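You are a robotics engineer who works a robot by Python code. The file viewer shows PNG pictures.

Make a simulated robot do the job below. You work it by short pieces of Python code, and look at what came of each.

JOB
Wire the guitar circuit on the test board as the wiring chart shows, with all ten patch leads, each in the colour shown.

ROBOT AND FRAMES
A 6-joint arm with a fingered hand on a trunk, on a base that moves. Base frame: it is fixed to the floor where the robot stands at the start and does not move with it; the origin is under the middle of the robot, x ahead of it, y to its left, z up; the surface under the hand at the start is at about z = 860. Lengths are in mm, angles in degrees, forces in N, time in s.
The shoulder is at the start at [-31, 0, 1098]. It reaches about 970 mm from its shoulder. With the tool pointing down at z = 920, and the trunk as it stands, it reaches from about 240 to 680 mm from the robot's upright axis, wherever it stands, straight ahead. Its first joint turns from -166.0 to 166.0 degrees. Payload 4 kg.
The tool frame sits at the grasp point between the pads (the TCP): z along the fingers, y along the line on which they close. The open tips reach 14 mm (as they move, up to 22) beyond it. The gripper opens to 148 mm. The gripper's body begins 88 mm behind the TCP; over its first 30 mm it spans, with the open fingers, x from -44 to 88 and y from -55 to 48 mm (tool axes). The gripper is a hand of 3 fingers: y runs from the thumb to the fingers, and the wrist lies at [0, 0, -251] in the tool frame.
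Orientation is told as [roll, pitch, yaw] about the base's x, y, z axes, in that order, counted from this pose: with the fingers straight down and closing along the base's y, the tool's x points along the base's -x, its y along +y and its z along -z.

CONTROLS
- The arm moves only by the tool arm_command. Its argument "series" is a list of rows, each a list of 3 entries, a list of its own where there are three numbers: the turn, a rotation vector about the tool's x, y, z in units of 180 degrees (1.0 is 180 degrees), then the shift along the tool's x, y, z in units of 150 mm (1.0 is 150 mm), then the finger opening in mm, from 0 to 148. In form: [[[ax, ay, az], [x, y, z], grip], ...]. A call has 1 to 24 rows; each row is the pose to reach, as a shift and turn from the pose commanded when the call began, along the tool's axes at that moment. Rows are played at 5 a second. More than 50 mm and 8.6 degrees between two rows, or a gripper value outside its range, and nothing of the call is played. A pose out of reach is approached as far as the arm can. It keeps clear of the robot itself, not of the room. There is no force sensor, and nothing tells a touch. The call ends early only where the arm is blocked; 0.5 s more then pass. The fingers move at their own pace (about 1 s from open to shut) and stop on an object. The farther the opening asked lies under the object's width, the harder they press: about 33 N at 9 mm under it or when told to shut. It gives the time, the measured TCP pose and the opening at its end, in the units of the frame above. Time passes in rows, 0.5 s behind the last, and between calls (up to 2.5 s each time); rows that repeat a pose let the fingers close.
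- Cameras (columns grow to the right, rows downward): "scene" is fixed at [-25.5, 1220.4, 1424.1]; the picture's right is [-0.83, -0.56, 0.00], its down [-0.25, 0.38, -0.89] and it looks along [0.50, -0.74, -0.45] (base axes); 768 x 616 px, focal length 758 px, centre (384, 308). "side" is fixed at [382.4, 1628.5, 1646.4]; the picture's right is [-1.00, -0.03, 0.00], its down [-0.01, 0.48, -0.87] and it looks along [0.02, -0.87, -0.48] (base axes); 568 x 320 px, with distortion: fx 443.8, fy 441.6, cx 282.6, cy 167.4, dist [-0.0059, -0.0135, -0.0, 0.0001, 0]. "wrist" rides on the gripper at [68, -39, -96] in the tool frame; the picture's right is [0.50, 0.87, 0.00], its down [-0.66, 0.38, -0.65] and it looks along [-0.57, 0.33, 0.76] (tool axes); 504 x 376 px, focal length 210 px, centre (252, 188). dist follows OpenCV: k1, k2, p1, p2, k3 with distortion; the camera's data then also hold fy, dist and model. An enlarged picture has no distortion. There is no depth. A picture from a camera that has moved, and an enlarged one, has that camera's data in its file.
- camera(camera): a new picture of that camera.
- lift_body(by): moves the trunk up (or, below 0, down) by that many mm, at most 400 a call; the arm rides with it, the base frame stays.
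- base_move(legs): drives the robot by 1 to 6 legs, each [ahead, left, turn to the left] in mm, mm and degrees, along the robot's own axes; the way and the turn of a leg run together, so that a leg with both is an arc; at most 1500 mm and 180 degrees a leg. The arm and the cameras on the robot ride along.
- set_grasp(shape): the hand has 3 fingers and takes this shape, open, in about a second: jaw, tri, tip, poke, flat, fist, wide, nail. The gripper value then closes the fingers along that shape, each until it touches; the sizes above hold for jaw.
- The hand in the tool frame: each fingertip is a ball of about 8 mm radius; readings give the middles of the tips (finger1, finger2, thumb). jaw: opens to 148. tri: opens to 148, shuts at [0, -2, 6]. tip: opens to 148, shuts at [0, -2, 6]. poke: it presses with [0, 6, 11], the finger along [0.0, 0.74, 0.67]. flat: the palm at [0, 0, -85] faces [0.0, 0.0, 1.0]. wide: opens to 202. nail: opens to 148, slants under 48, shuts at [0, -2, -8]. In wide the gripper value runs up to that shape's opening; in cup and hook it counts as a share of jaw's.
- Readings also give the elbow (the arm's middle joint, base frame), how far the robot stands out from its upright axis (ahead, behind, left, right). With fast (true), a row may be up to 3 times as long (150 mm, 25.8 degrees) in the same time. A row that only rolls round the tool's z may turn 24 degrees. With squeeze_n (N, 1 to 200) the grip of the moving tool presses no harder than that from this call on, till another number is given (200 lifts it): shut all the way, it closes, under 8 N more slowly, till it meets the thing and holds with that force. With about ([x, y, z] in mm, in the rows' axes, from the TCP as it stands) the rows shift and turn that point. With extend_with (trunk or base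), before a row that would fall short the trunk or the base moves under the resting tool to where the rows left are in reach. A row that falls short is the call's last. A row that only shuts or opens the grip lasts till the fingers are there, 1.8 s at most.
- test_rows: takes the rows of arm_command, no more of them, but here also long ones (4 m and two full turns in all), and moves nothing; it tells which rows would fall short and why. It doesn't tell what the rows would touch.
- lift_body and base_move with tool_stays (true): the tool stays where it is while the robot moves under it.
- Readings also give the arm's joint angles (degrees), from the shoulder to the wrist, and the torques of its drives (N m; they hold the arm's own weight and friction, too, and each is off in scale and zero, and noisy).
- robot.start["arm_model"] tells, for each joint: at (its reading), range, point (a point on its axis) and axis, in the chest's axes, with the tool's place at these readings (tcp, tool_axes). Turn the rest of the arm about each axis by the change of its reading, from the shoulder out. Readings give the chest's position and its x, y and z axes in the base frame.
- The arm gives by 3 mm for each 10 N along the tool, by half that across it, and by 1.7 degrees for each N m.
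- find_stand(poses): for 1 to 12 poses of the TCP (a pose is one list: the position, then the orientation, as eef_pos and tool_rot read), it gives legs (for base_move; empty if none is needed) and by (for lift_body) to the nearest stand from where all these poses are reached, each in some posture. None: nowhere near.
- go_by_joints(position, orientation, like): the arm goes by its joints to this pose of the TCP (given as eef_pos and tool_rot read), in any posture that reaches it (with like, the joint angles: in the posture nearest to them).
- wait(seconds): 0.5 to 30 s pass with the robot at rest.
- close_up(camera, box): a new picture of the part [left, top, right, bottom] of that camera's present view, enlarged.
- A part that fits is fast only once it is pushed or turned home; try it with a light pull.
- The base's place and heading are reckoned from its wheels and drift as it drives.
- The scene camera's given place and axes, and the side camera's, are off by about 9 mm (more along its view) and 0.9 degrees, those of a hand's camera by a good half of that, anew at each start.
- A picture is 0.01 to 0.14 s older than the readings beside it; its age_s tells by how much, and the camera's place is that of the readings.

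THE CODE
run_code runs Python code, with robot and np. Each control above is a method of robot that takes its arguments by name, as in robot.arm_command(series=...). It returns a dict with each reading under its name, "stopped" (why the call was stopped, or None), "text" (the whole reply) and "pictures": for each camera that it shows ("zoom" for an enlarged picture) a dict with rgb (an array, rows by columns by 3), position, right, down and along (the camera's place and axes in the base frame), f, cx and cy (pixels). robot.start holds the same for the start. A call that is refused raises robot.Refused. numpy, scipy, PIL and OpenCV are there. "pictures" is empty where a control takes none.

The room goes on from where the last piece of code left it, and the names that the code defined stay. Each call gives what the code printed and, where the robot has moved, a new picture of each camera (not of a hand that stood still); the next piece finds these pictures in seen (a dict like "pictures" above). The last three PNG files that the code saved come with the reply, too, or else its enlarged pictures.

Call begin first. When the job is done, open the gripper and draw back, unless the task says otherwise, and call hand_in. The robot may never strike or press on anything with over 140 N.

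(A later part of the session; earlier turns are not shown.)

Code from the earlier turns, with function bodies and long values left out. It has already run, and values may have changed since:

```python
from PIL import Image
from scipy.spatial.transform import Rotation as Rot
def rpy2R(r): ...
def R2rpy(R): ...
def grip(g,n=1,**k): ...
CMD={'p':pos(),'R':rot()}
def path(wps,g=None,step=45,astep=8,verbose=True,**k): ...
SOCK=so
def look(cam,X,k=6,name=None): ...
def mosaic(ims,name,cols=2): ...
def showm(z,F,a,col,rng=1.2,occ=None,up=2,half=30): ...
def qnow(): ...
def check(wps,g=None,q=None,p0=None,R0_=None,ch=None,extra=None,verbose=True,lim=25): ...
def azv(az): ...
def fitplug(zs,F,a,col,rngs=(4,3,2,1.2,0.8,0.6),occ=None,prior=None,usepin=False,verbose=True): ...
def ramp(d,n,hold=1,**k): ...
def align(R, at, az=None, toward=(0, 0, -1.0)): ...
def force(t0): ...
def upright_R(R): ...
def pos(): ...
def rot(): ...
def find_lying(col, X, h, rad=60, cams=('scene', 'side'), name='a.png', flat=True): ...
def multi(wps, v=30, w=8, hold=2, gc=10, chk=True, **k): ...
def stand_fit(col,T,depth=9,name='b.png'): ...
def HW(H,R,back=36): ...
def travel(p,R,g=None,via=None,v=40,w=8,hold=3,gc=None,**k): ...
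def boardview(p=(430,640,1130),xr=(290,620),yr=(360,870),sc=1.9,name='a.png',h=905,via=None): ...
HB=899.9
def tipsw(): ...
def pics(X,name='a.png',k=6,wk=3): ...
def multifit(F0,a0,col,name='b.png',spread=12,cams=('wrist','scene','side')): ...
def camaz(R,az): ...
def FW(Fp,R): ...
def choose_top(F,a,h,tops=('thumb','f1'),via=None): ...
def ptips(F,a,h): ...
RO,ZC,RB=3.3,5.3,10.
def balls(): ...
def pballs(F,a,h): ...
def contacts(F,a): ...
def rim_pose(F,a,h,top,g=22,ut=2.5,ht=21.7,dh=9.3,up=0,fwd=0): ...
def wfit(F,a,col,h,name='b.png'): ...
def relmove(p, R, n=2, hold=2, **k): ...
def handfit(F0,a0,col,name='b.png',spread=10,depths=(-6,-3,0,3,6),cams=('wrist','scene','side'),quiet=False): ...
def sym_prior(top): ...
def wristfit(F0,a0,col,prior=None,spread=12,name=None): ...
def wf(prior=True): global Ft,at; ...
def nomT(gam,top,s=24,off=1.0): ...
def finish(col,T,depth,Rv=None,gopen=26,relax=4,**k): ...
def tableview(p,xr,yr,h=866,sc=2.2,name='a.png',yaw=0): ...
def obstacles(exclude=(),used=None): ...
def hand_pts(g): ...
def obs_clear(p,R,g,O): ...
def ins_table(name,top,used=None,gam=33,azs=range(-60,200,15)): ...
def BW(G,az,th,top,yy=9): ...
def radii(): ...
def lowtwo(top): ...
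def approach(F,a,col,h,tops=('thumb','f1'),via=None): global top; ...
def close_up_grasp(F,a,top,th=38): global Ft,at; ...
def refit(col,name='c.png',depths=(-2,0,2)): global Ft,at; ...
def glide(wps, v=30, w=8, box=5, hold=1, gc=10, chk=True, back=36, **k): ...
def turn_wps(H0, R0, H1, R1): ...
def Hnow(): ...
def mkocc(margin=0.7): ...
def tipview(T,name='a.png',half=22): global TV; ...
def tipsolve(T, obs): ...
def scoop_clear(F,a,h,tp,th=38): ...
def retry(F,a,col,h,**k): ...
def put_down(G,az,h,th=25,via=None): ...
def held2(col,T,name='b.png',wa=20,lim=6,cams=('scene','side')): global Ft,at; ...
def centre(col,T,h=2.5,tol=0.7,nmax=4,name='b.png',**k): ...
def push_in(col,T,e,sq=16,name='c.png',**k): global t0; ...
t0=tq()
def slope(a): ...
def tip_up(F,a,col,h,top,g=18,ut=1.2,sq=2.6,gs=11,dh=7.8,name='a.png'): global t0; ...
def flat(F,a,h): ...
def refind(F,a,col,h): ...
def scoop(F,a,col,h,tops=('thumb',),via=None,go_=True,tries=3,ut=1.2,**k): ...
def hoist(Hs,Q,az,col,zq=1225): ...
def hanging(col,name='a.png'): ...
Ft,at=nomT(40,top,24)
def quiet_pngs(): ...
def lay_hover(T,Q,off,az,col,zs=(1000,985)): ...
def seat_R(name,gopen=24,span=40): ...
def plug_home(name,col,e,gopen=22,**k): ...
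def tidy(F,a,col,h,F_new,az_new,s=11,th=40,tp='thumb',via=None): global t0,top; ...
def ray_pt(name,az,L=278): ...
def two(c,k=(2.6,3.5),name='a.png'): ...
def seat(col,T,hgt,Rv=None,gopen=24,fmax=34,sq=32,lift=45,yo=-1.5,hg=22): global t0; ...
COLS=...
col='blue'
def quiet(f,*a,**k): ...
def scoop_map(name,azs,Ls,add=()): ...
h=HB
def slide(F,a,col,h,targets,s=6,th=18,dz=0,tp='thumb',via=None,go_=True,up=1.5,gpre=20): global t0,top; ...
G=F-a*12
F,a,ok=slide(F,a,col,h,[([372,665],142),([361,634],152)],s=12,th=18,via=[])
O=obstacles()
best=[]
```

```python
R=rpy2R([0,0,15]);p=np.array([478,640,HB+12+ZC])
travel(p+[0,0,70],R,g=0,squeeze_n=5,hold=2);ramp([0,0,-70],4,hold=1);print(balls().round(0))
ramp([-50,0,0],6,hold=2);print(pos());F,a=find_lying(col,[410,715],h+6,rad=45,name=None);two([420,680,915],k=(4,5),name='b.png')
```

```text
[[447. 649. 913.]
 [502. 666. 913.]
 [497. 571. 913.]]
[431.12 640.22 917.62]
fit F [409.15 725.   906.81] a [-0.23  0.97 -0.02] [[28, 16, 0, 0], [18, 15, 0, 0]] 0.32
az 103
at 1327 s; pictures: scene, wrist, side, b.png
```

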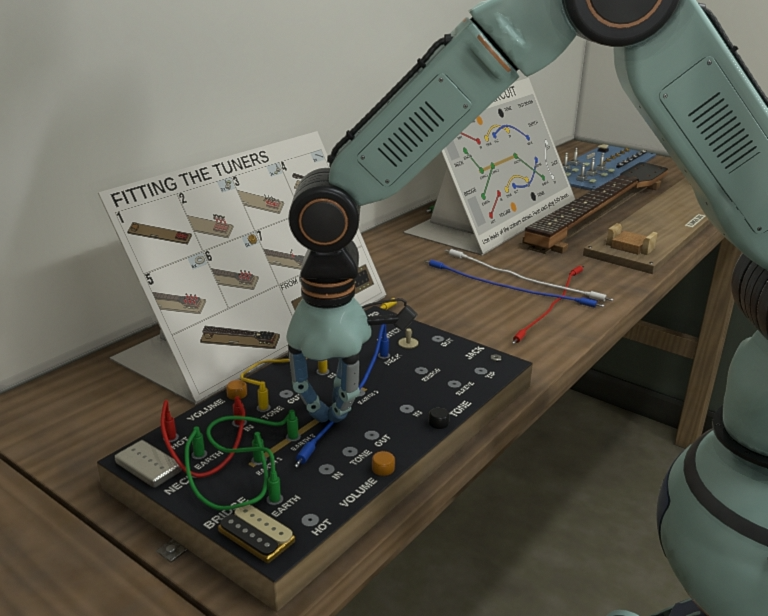

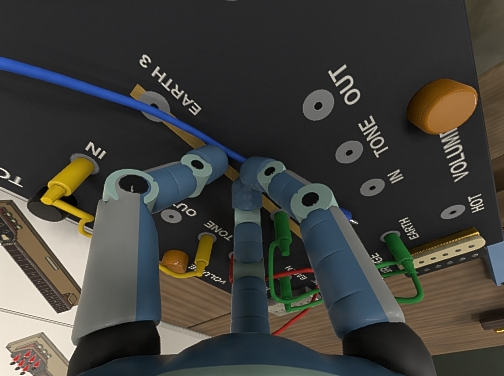

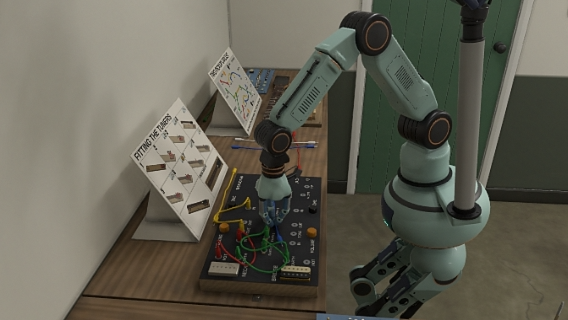

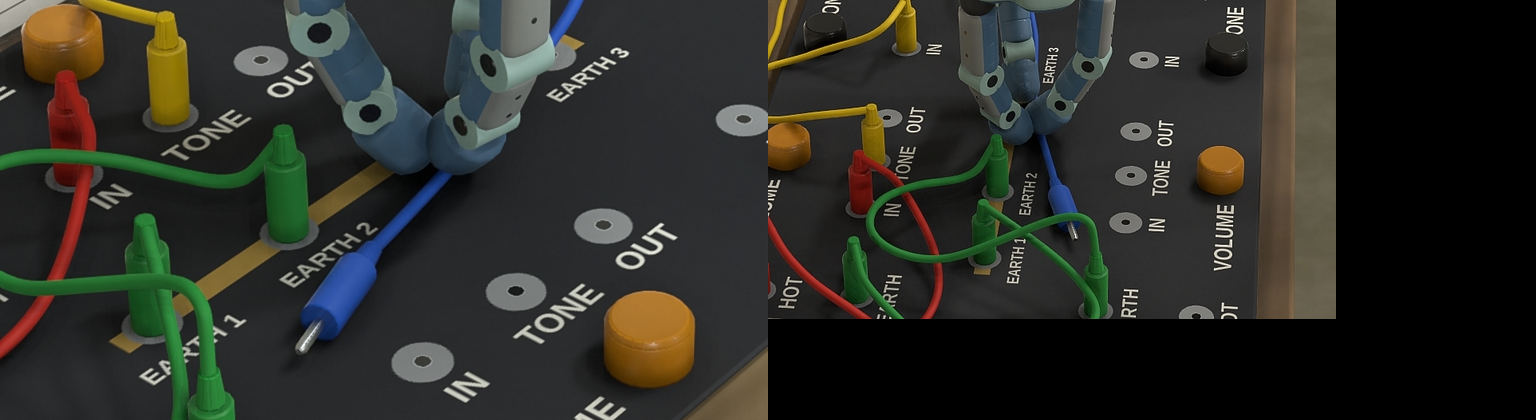

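```python
print(balls().round(0))
ramp([-22,0,0],4,hold=2);print(pos());F,a=find_lying(col,[385,712],h+6,rad=45,name=None);two([420,680,915],k=(4,5),name='b.png')
for n in ['NV_TONE','NT_IN','E2']: print(n,end='');stand_fit(COLS[n],SOCK[n],13.7,name=None)
```

```text
[[425. 641. 912.]
 [441. 646. 910.]
 [446. 582. 912.]]
[409.52 638.3  918.82]
fit F [394.05 726.2  905.71] a [-0.02  1.   -0.02] [[28, 16, 0, 0], [22, 12, 0, 0]] 0.18
az 91
NV_TONE  standing: front height -0.01 a [ 0.02 -0.   -1.  ] [[28, 21, 0, 0], [24, 12, 0, 0]] 0.23
NT_IN  standing: front height 0.69 a [ 0.03 -0.05 -1.  ] [[6, 6, 0, 0], [24, 17, 0, 0]] 0.16
E2  standing: front height 0.11 a [-0.02  0.   -1.  ] [[26, 17, 0, 0], [23, 20, 0, 0]] 0.19
at 1329 s; pictures: scene, wrist, side, b.png
```

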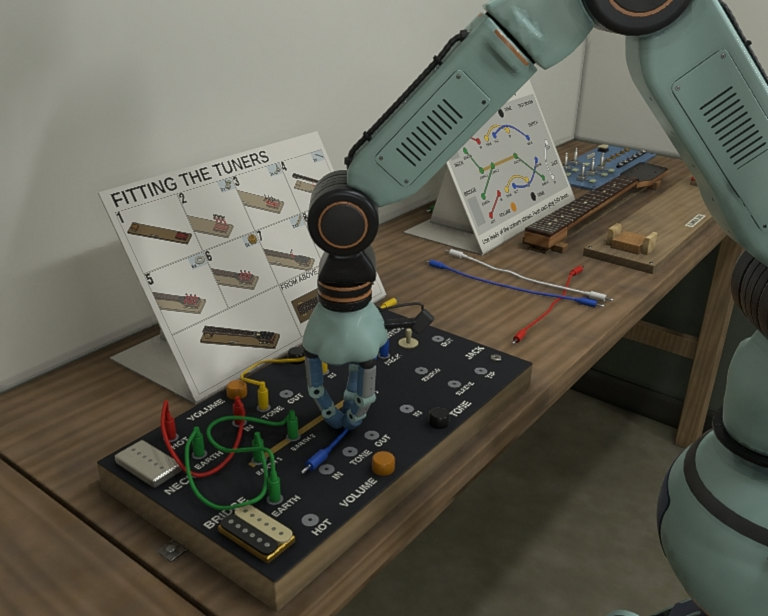

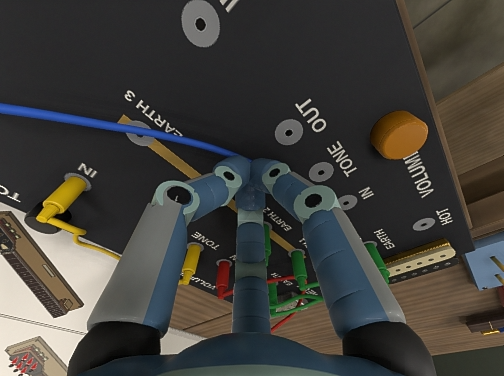

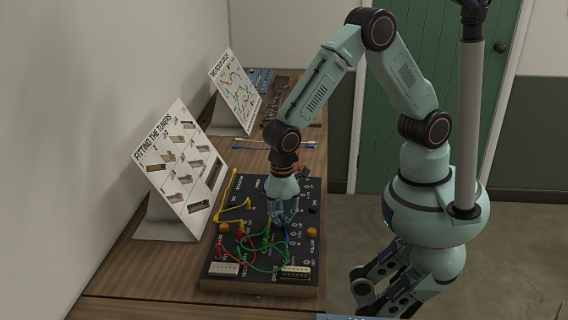

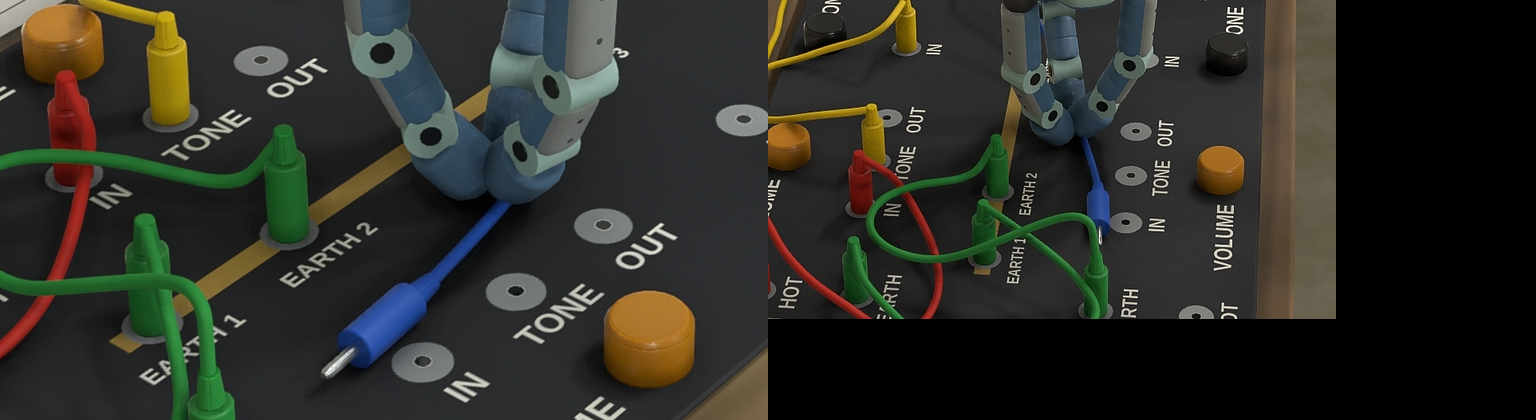

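```python
ramp([-9,0,0],2,hold=1);ramp([3,0,25],8,hold=0);ramp([0,0,50],3,hold=3,g=36,squeeze_n=200)
F,a=find_lying(col,[385,712],h+6,rad=45,name=None);two([420,680,915],k=(4,5),name='b.png');print(scoop_clear(F,a,h,'thumb'))
```

```text
fit F [375.99 720.73 905.89] a [-0.35  0.94  0.  ] [[28, 16, 0, 0], [28, 16, 0, 0]] 0.1
az 110
clear {'E2': 3, 'kBV': 13}
3
at 1333 s; pictures: scene, wrist, side, b.png
```

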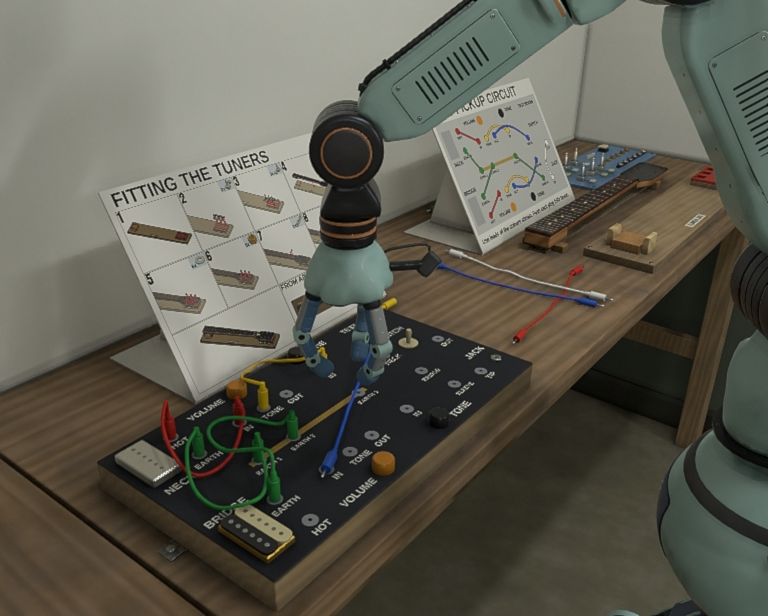

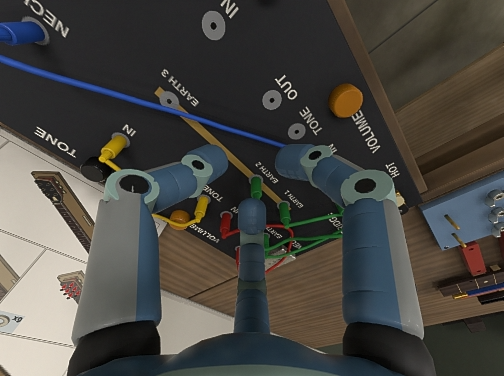

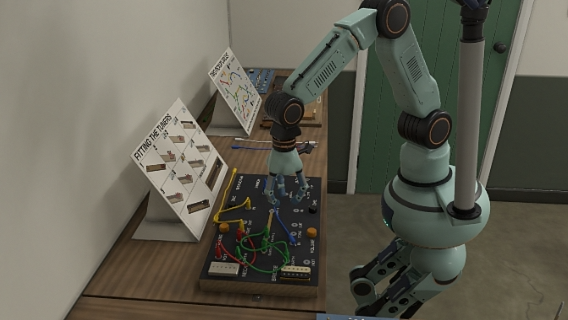

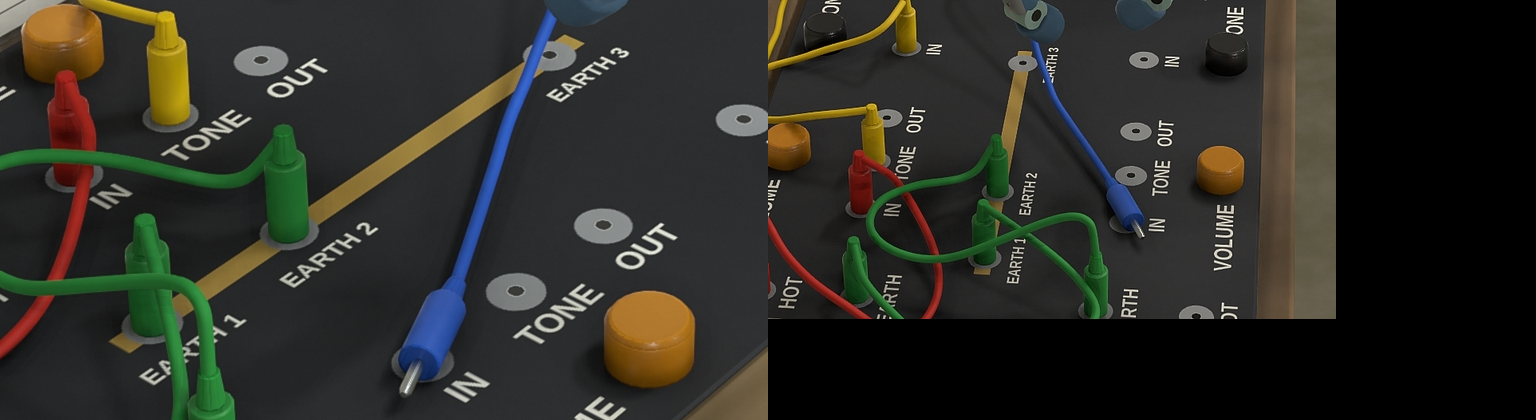

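```python
DAZ=0
def close_up_grasp(F,a,top,th=38):
    global Ft,at
    G=lowtwo(top).mean(0);az=np.degrees(np.arctan2(a[1],a[0]))+DAZ;d=azv(az)
    p,R=BW(G+[0,0,0.5]+d*1.5,az,th,top);multi([(p,R)],w=8,hold=1,chk=False,verbose=False);i1=pics(F-a*10,None);print('tilted',radii(),force(t0))
    grip(7,2,squeeze_n=6);print('g7',radii())
    ramp([0,0,12],2,hold=2,squeeze_n=14);print('lifted',radii())
    grip(4,2,squeeze_n=14);print('g4',radii())
    Ft,at=nomT(35,top,23);i2=pics(pos()+rot()@(Ft-10*at),None);mosaic(i1+i2,'b.png',3)
DAZ=-4
F,a,ok=scoop(F,a,col,h,via=[np.array([400,670,1000.])],tries=1);print(ok);DAZ=0
Image.new('RGB',(8,8)).save('a.png')
```

```text
top thumb [-30.  24. 108.  18.  40.  86.]
fit F [375.29 720.91 905.9 ] a [-0.36  0.93 -0.  ] [[28, 16, 0, 0]] 0.19
fit F [375.9  722.04 905.9 ] a [-0.36  0.93 -0.  ] [[12, 4, 0, 0]] 0.04
 pressed 4.2 [[-28.4, -15.1, 11.8], [-27.7, 18.9, 12.1], [0.9, 1.6, 20.2]]
F [375.  721.7 907.8] slope 2.4 az 111.0 [[18, 8, 0, 0], [9, 7, 0, 0], [4, 1, 0, 0]] 0.26
  s [25.8 25.3  0.1] dist [17.2 18.  14.3] gaps [ 77.  73. 209.] angle to tool 72 r [16.1 16.3 14.4]
F [375.6 723.1 905.9] slope 17.5 az 110.2 [[20, 10, 0, 0], [7, 8, 0, 0], [10, 8, 0, 0]] 0.2
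  s [26.  26.   1.4] dist [17.1 17.2 14.5] gaps [100. 167.  93.] angle to tool 57 r [16.1 16.3 16.7]
 tipped, force 4.4
 closed 7.4 [[-21.3, -14.4, 11.9], [-22.0, 13.6, 12.1], [1.5, 0.3, 18.3]]
F [376.2 721.5 906.4] slope -3.4 az 109.4 [[10, 8, 0, 0], [5, 4, 0, 0], [9, 4, 0, 0]] 0.15
  s [20.1 21.8 -2.4] dist [16.  15.1 11.7] gaps [ 59.  70. 232.] angle to tool 78 r [12.9 12.  13.4]
try 0 sank
fit F [374.98 722.02 905.9 ] a [-0.37  0.93 -0.  ] [[28, 16, 0, 0]] 0.2
clear {'E2': 2, 'kBV': 13}
stop: plug not found or no room
False
at 1347 s; pictures: scene, wrist, side, c.png, a.png
```

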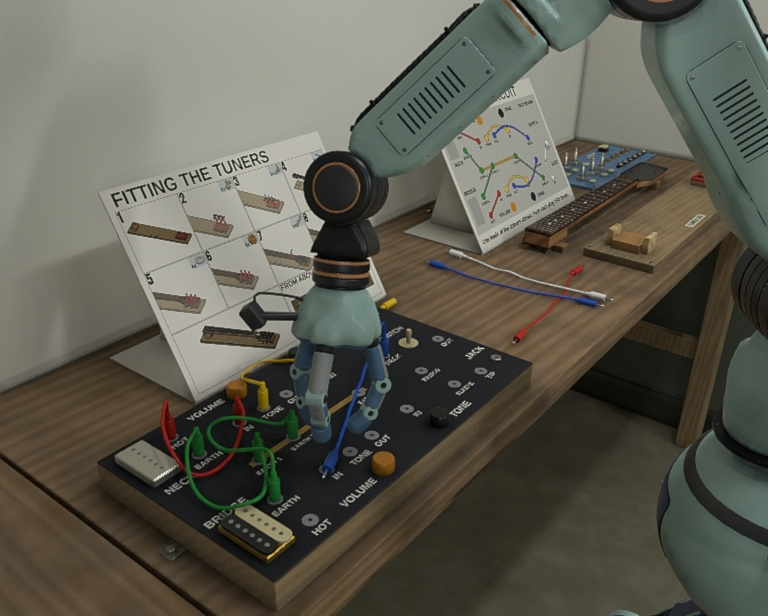

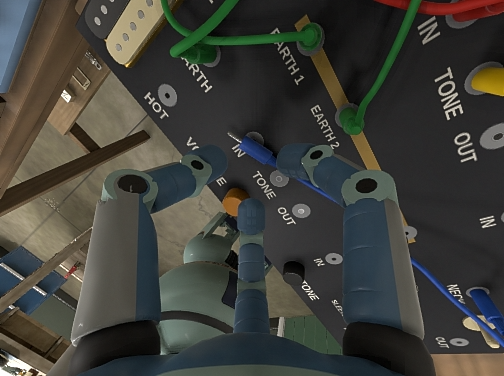

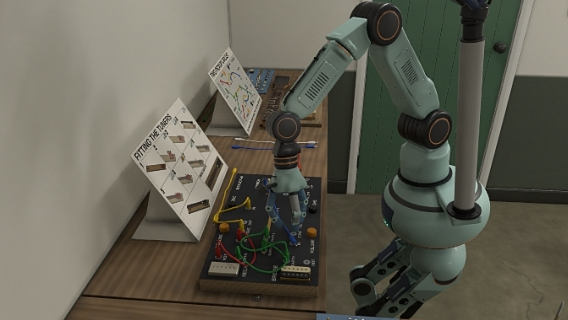

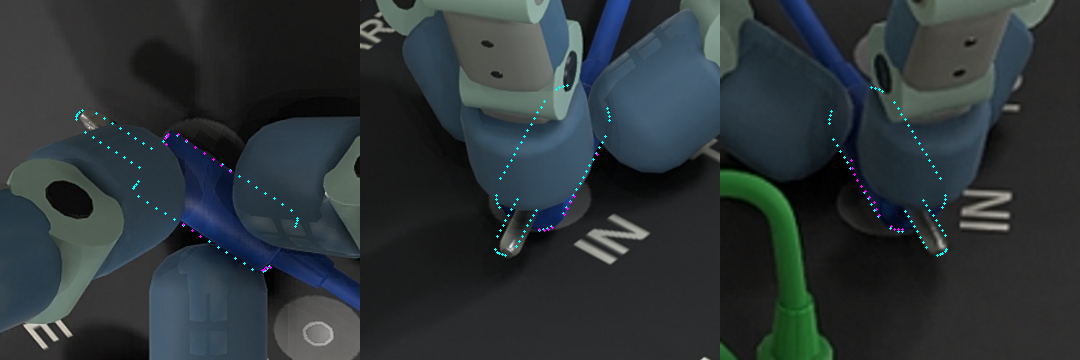

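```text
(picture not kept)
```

```python
DAZ=-5
F,a,ok=scoop(F,a,col,h,go_=False,tries=1,dh=9.4,ut=1.6);print(ok);DAZ=0
```

```text
fit F [372.88 720.39 905.9 ] a [-0.37  0.93 -0.  ] [[18, 8, 0, 0]] 0.18
 pressed 4.9 [[-26.1, -18.4, 10.5], [-26.0, 17.2, 9.7], [3.0, 0.1, 19.0]]
F [372.9 722.1 905.7] slope 18.2 az 110.9 [[21, 11, 0, 0], [6, 8, 0, 0], [13, 8, 0, 0]] 0.19
  s [24.1 24.1 -0.7] dist [17.8 18.3 14.8] gaps [103. 162.  95.] angle to tool 54 r [17.3 16.7 17.3]
 tipped, force 7.1
 closed 7.5 [[-20.5, -15.5, 11.3], [-20.5, 14.8, 10.5], [4.4, 0.4, 19.9]]
F [373.4 722.  906.8] slope 11.1 az 109.3 [[14, 4, 0, 0], [0, 5, 0, 0], [5, 4, 0, 0]] 0.16
  s [21.6 22.6 -0.6] dist [15.3 15.  13.4] gaps [ 96. 178.  86.] angle to tool 61 r [14.3 13.8 14.7]
try 0 ok
tilted [14.3 13.8 14.3] [ 1.23 -0.47 -0.96]
g7 [13.7 12.9 11. ]
lifted [11.8 11.7  8.4]
g4 [11.8 11.7  8.4]
F [376.5 723.5 921.9] slope 8.8 az 108.2 [[4, 6, 0, 0], [13, 8, 0, 0], [13, 7, 0, 0]] 0.31
  s [21.9 20.5  9. ] dist [13.3 14.  15.3] gaps [ 87.  79. 195.] angle to tool 44 r [11.8 11.7  8.4]
True
at 1354 s; pictures: scene, wrist, side, a.png, b.png, c.png
```

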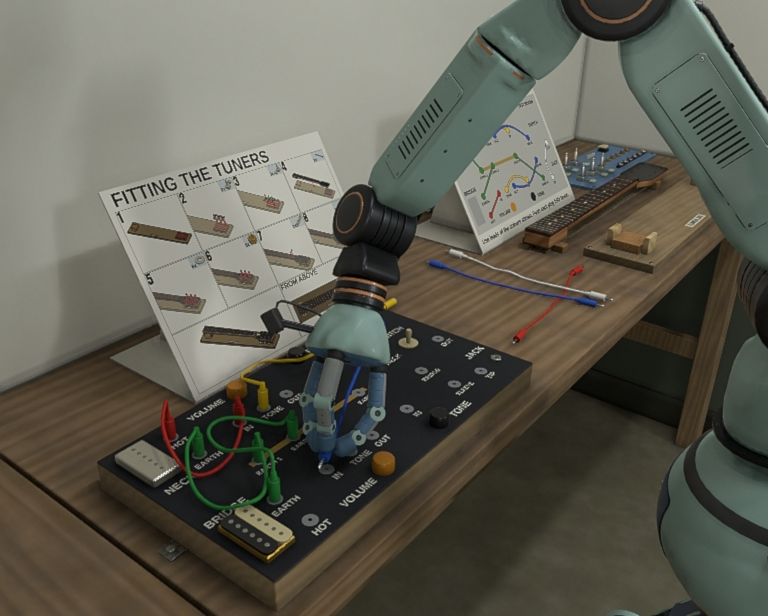

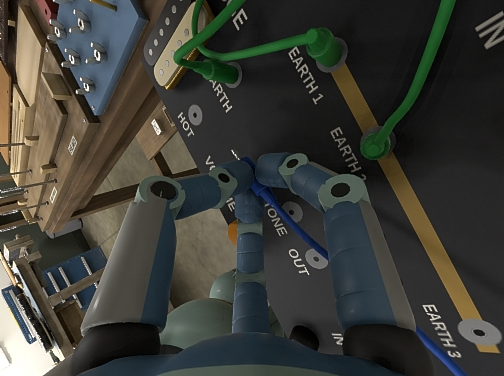

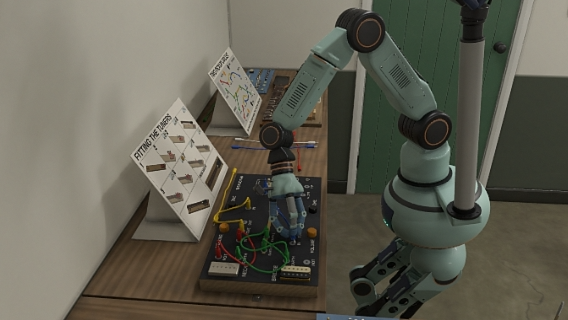

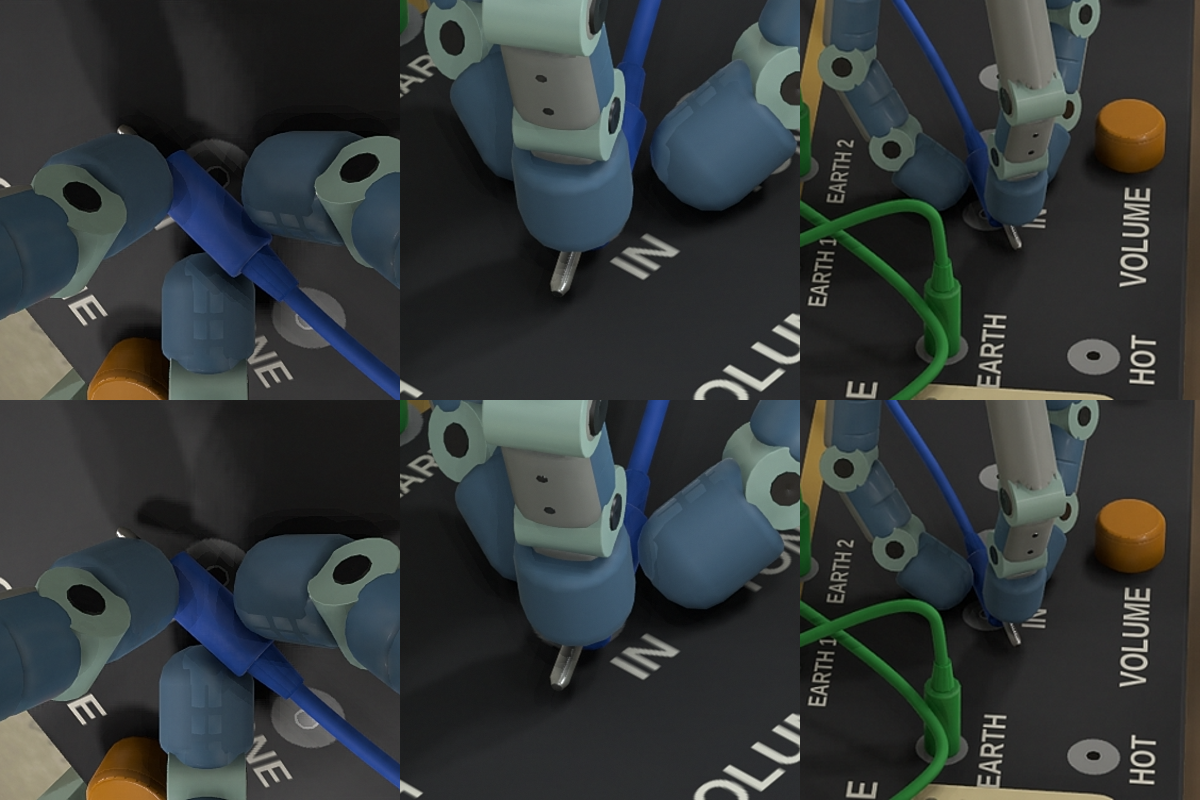

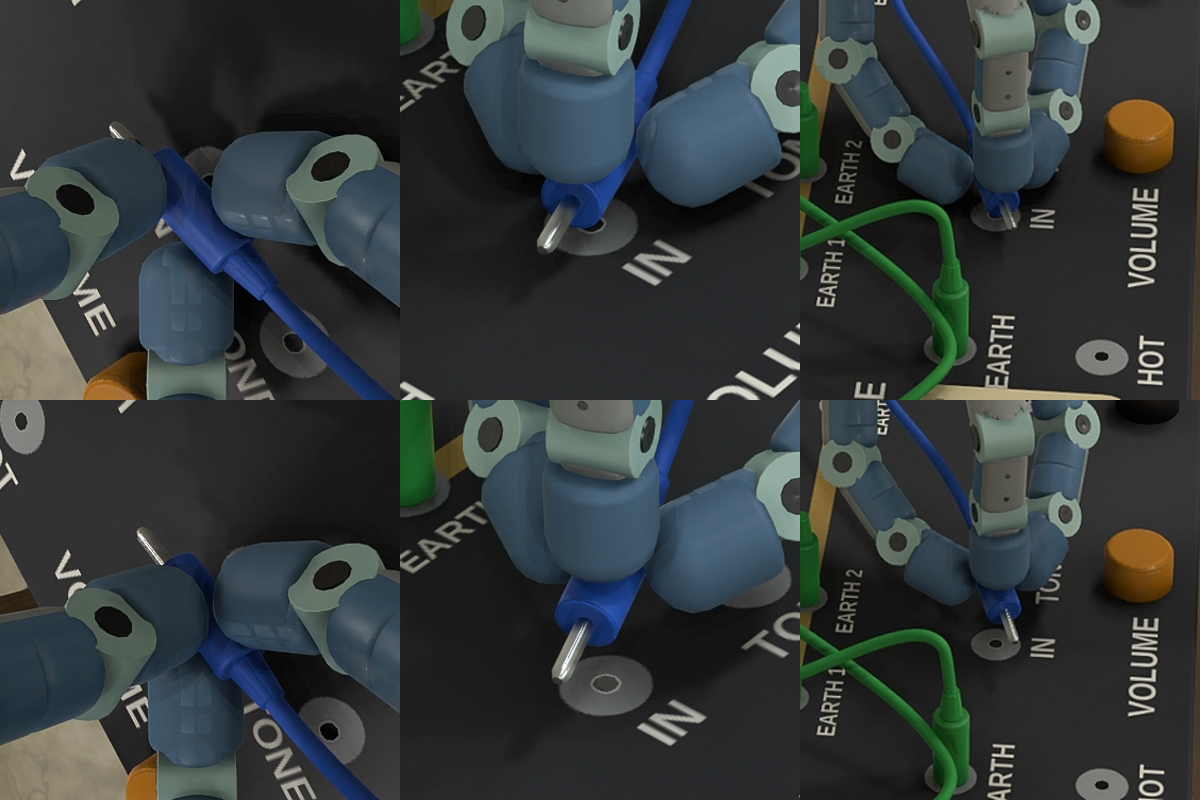

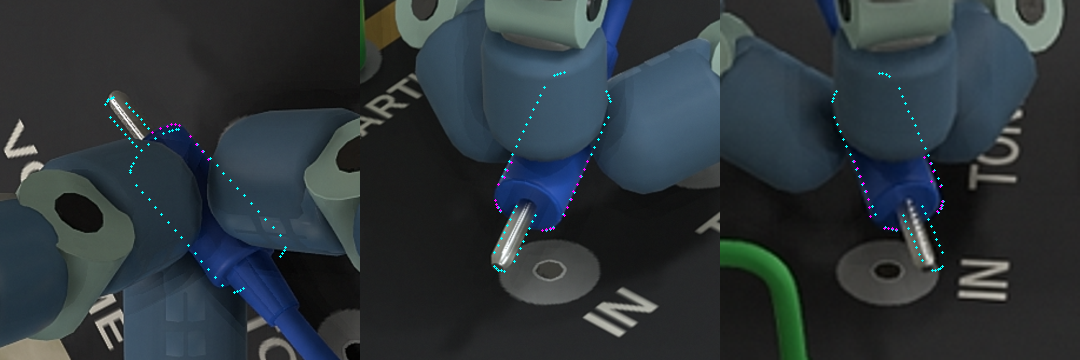

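```python
T=SOCK['NV_OUT'];Ft,at=nomT(37,'thumb',22)
Rv0=upright_R(rot());Ru=align(rot(),at,-45);Ru2=align(rot(),at,10);Ri=align(rot(),at,60)
wps=[HW([395,678,965],rot()),HW([430,650,1010],Rv0),HW([480,630,1020],Ru),HW([520,615,1015],Ru2),HW([522,625,1000],Ri)]
ok,c,q=check(wps+[FW(T+[0,0,25.7],Ri)],g=10);print(ok)
if ok:
    glide(wps,v=22,w=8,box=3,hold=1,squeeze_n=14);print(radii());two([490,570,940]);refit(col)
```

```text
0 q [-18.  21. 110.  48.  50.  57.]  {}
1 q [-32.  19.  97.  -6.  57. 110.]  {}
2 q [-43.  24.  99. -51.  61. 119.]  {}
3 q [-27.  12. 119. -71.  15.  82.]  {}
4 q [-11.  18. 111.  60.  30. -99.] {'sing'} {}
5 q [ -11.   21.  114.   70.   27. -110.]  {'board': 24}
False
at 1354 s; pictures: none, as the robot has not moved
```

```python
Rv1=upright_R(Ri);Rvm=Rot.from_rotvec(Rot.from_matrix(Rv1@Rv0.T).as_rotvec()*.5).as_matrix()@Rv0
wps=[HW([395,678,965],rot()),HW([430,650,1010],Rv0),HW([485,630,1020],Rvm),HW([520,615,1015],Rv1),HW([522,625,1000],Ri)]
ok,c,q=check(wps+[FW(T+[0,0,25.7],Ri)],g=10);print(ok)
if ok:
    glide(wps,v=22,w=8,box=3,hold=1,squeeze_n=14);print(radii());two([490,570,940]);refit(col)
```

```text
0 q [-18.  21. 110.  48.  50.  57.]  {}
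1 q [-32.  19.  97.  -6.  57. 110.]  {}
2 q [-26.  21.  91.  -5.  60.  36.]  {}
3 q [-21.  25.  84.  -4.  62. -36.]  {}
4 q [-11.  18. 111.  60.  30. -99.]  {}
5 q [ -11.   21.  114.   70.   27. -110.]  {'board': 24}
True
[9.5 8.5 3.8]
F [523.  622.5 963.7] slope 80.2 az -130.1 [[3, 8, 0, 0], [15, 15, 0, 0], [13, 13, 0, 0]] 0.14
  s [21.5 22.  15.6] dist [13.6 13.1 14. ] gaps [ 65.  68. 227.] angle to tool 46 r [9.5 8.5 3.8]
at 1362 s; pictures: scene, wrist, side, a.png, c.png
```

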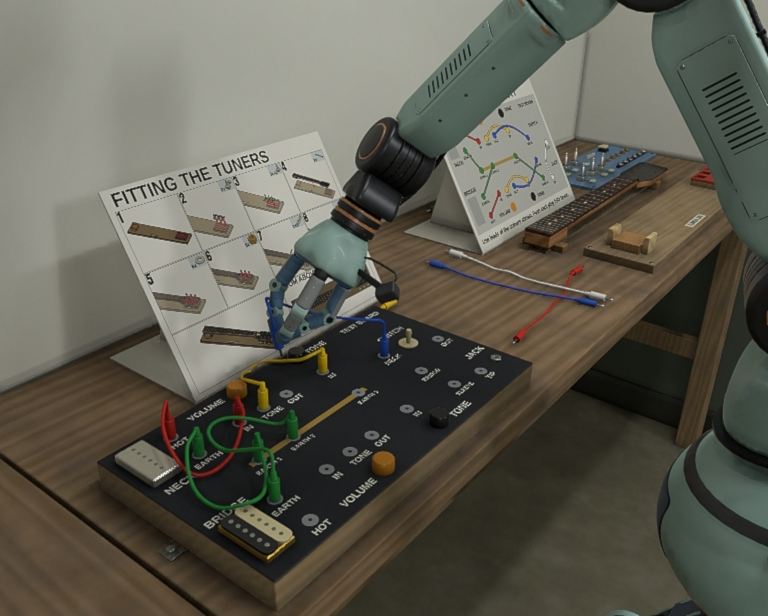

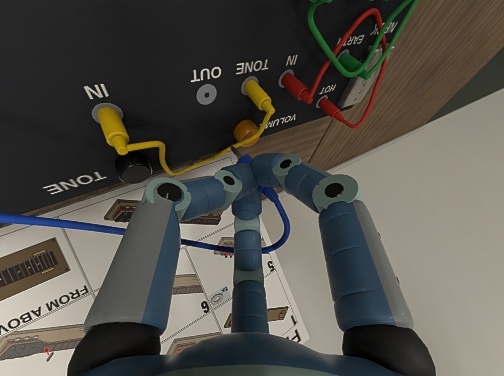

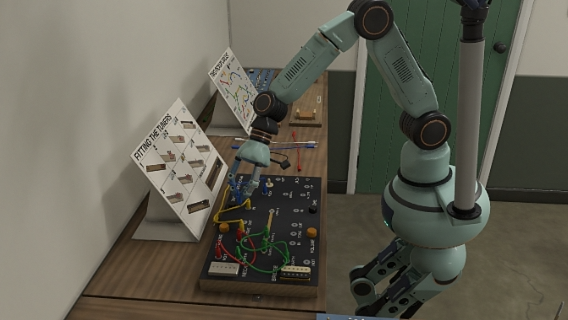

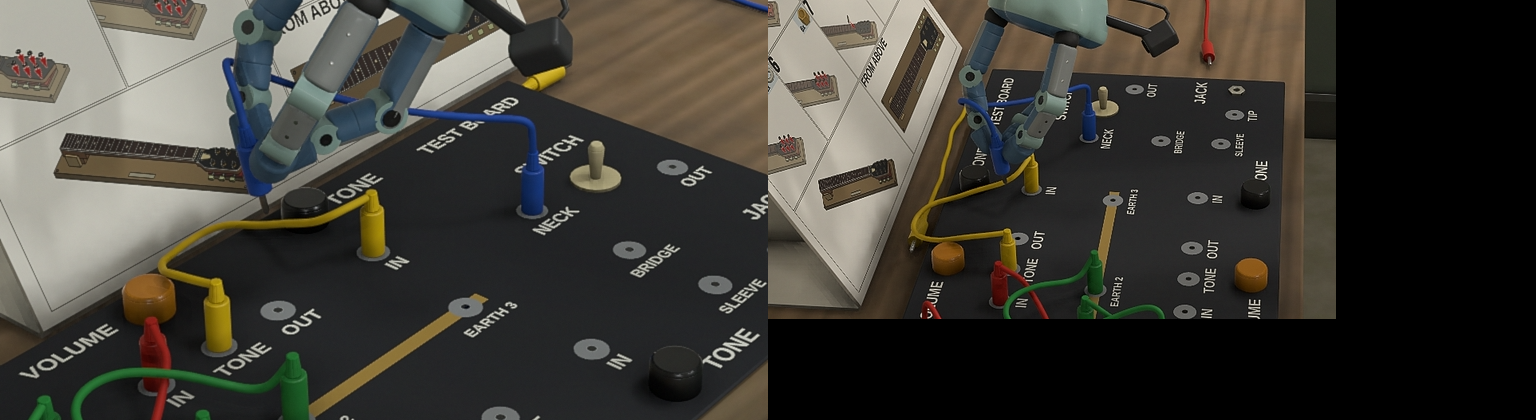

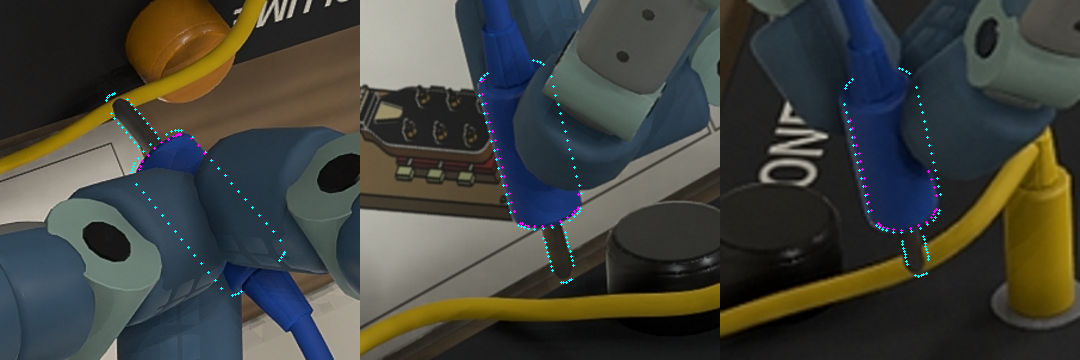

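```python
O=obstacles(['NV_OUT'])
for az in (45,50,55,60,65):
    R=align(rot(),at,az);p=T+[0,0,6]-R@Ft
    c=obs_clear(p,R,4,O);c2=obs_clear(p+[0,0,2.5],R,22,O);hs=hand_pts(4);zmin=((p+hs[:,:3]@R.T)[:,2]-hs[:,3]).min()-HB
    print(az,{k:round(v) for k,v in c.items() if v<15},{k:round(v) for k,v in c2.items() if v<15},round(zmin,1),check([(p,R)],g=4,verbose=False)[::2])
print(robot.camera(camera='side')['text'][:300])
```

```text
45 {} {} 4.4 (True, array([ -12.35,   21.98,  125.04,  127.46,   26.56, -157.83]))
50 {} {} 4.4 (True, array([ -10.4 ,   22.72,  123.22,  116.04,   28.61, -151.91]))
55 {} {} 4.4 (True, array([  -8.67,   23.65,  121.05,  105.92,   31.08, -147.07]))
60 {'NT_IN': 10} {'NT_IN': 11} 4.4 (True, array([  -7.17,   24.73,  118.59,   96.99,   33.88, -143.19]))
65 {'NT_IN': 4} {'NT_IN': 5} 4.4 (True, array([  -5.91,   25.94,  115.86,   89.11,   36.95, -140.15]))
taken
at 1362 s; pictures: none, as the robot has not moved
```

```python
Ri=align(rot(),at,55)
multi([FW(T+[-3,0,13.7+7],Ri)],v=22,w=7,hold=1,verbose=False,chk=False,squeeze_n=5);print(radii())
F,a,e,ok=centre(col,T,nmax=2,tol=0.9);print(ok,e,radii())
```

```text
[9.1 9.5 6.6]
tip-hole [-4.6 -7.6  9.7] a [-0.27 -0.28 -0.92] [31 35] 0.3 sd [0.15 0.23 0.11] shift [-1.2 -2.1  2.3] POOR
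False [ 0.2  -1.66  6.32] [9.1 9.5 6.6]
at 1363 s; pictures: scene, wrist, side, b.png
```

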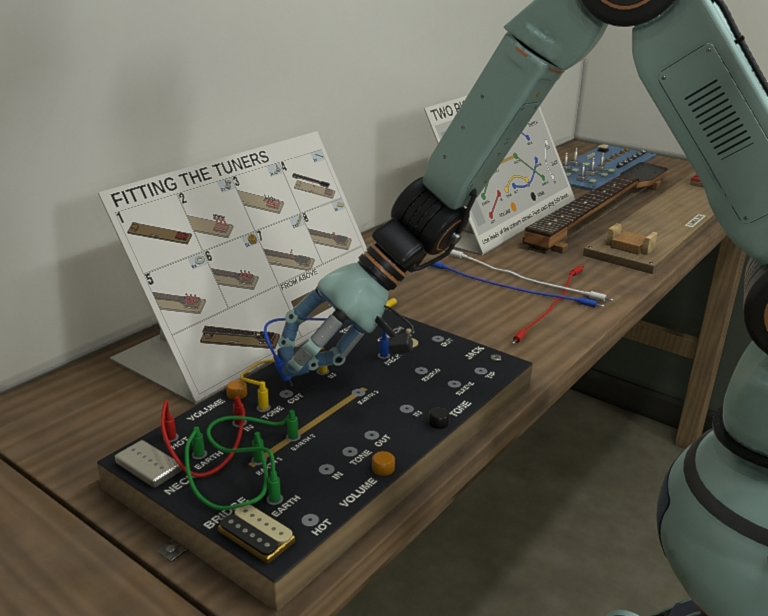

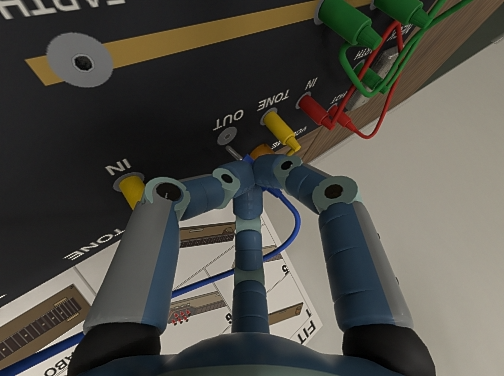

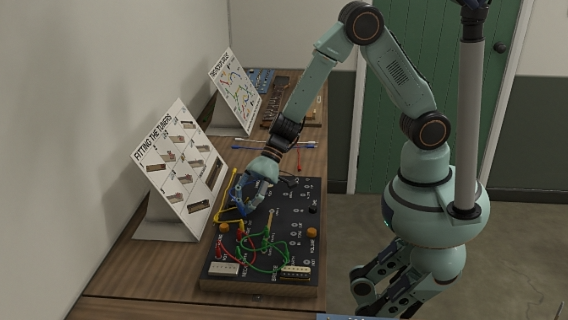

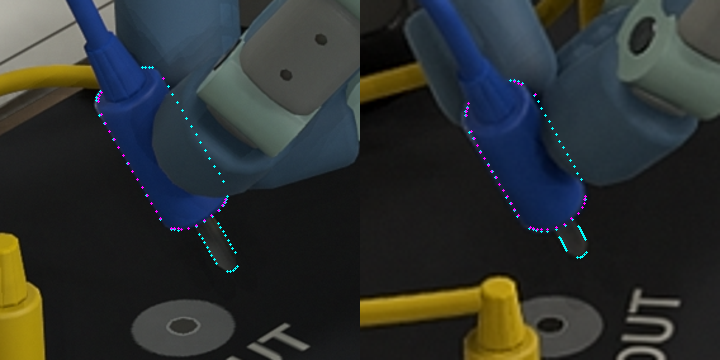

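```python
def loose(F0,a0,name='b.png',rngs=(4,3,2,1.2,.8,.6)):
    zs=[look(c,F0-a0*5,6 if c!='wrist' else 2.8) for c in ('scene','side','wrist')];occ=mkocc(-0.5)
    F,a,info=fitplug(zs,F0,a0,col,rngs=rngs,occ=occ,verbose=False,prior=lambda F_,a_: np.r_[(a_-a0)*2,(F_-F0)*0.02])
    if name: mosaic([showm(q,F,a,col,1.5,occ)[0] for q in zs],name,len(zs))
    e=F+13.7*a-T;print('tip-hole',e.round(1),'a',a.round(3),np.sum(info['n'],1),round(info['rms'],2),radii());return F,a,e
a=np.array([-.27,-.28,-.92]);F=T+[-4.6,-7.6,9.7]-13.7*a
F,a,e=loose(F,a);s,gp=contacts(F,a)
```

```text
tip-hole [-4.7 -7.5  9.8] a [-0.27 -0.28 -0.92] [31 35  2] 0.13 [9.1 9.5 6.6]
  s [16.  18.7  5.1] dist [14.9 14.8 16.5] gaps [ 48.  60. 253.] angle to tool 69 r [9.1 9.5 6.6]
at 1363 s; pictures: b.png
```

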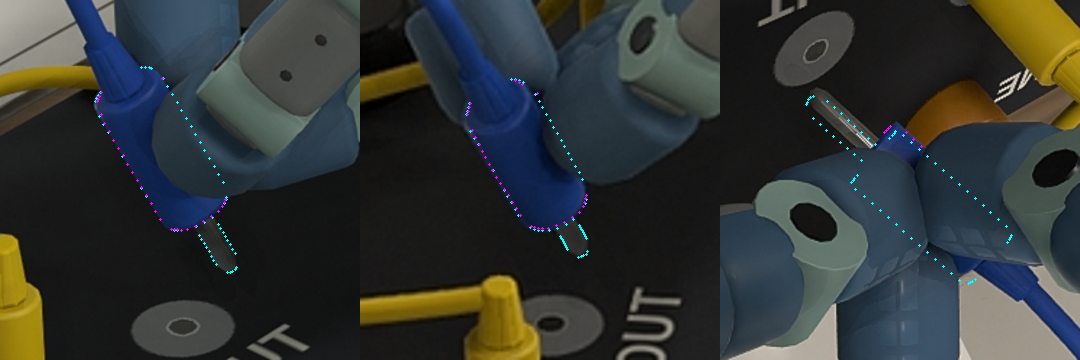

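```python
d=-e+[0,0,2.0];ramp(d,1,hold=1);F,a,e=loose(F+d,a,name='a.png');s,gp=contacts(F,a)
if np.linalg.norm(e[:2])<3.5 and radii()[0]>7.5:
    d=-e+[0,0,-2.0]+np.r_[a[:2],0]*1.0
    if np.linalg.norm(e[:2])>1.0: path([(CMD['p']+d*[1,1,0],None),(CMD['p']+d,None),(CMD['p']+d,None)],verbose=False)
    else: ramp(d,1,hold=1)
    F,a,e=loose(F+d,a);s,gp=contacts(F,a)
```

```text
tip-hole [-1.3  1.5  1.8] a [-0.28 -0.26 -0.93] [30 27  8] 0.13 [9.1 9.5 6.6]
  s [17.7 20.8  7.1] dist [14.8 15.4 17.2] gaps [256.  45.  59.] angle to tool 68 r [9.1 9.5 6.6]
tip-hole [-1.8  3.9 -0.5] a [-0.28 -0.28 -0.92] [0 0 4] 0.04 [9.1 8.9 7.6]
  s [15.5 17.3  1.8] dist [15.3 17.4 19.3] gaps [ 38.  47. 275.] angle to tool 69 r [9.1 8.9 7.6]
at 1365 s; pictures: scene, wrist, side, a.png, b.png
```

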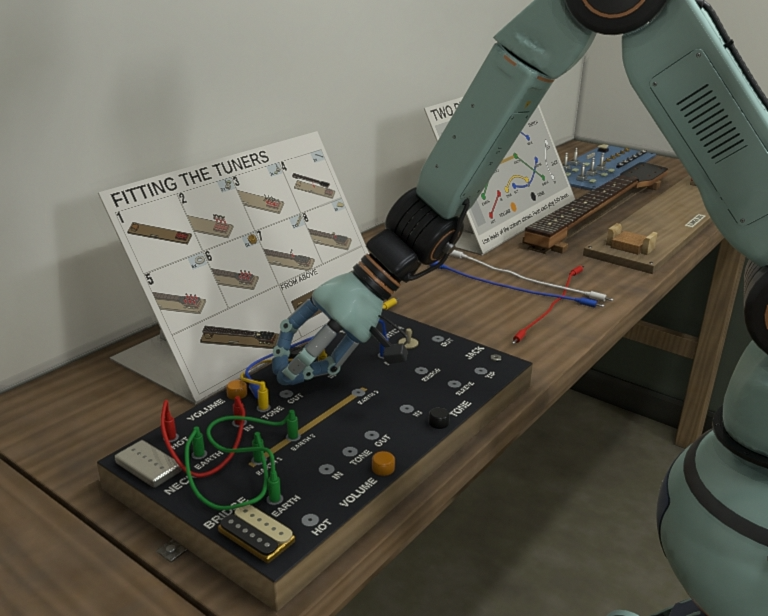

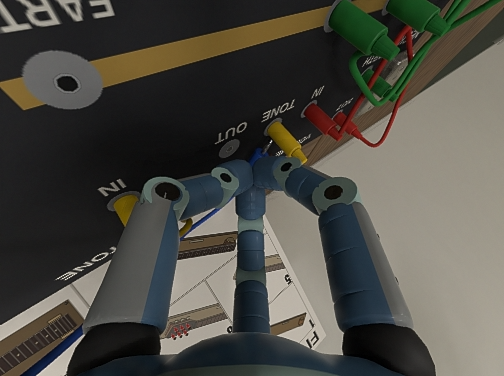

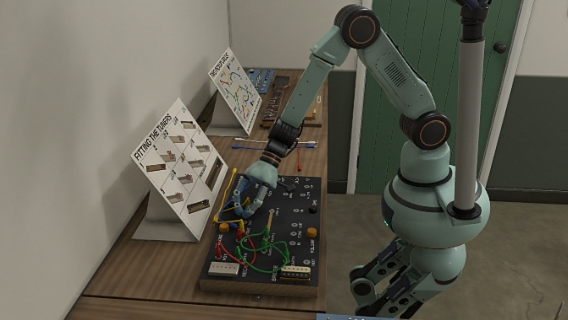

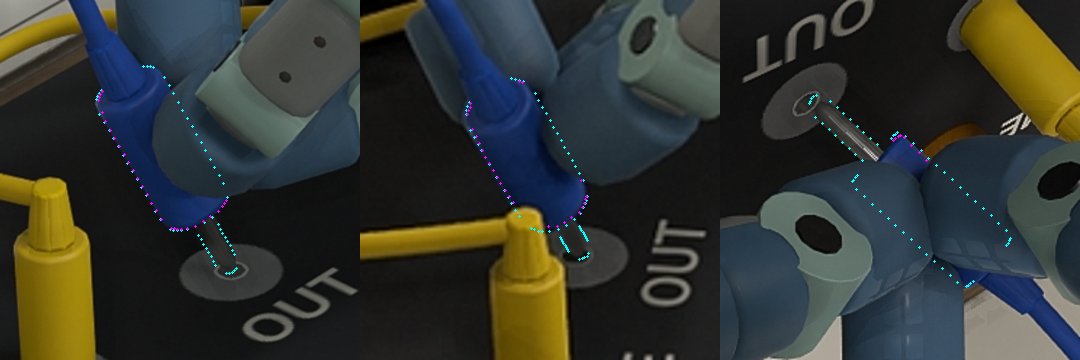

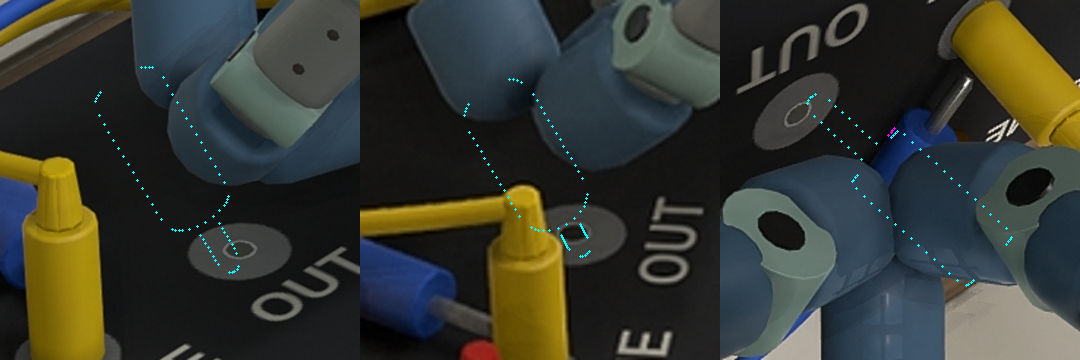

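```python
ramp([-10,-5,70],4,hold=1);
multi([(CMD['p']+[0,0,30],upright_R(CMD['R']))],hold=0,verbose=False,g=40,squeeze_n=200)
im=boardview((470,590,1110),(330,660),(400,800),2.4,'a.png');two([530,590,915],k=(3.5,4.5),name='b.png')
for n in ['NV_TONE','NT_IN','SW_NECK']: print(n,end='');stand_fit(COLS[n],SOCK[n],13.7,name=None)
```

```text
NV_TONE  standing: front height -0.08 a [ 0.03 -0.   -1.  ] [[28, 21, 0, 0], [24, 11, 0, 0]] 0.23
NT_IN  standing: front height 0.47 a [ 0.03 -0.04 -1.  ] [[28, 21, 0, 0], [24, 17, 0, 0]] 0.14
SW_NECK  standing: front height 0.19 a [ 0.03 -0.04 -1.  ] [[28, 21, 0, 0], [25, 18, 0, 0]] 0.12
at 1370 s; pictures: scene, wrist, side, a.png, b.png
```

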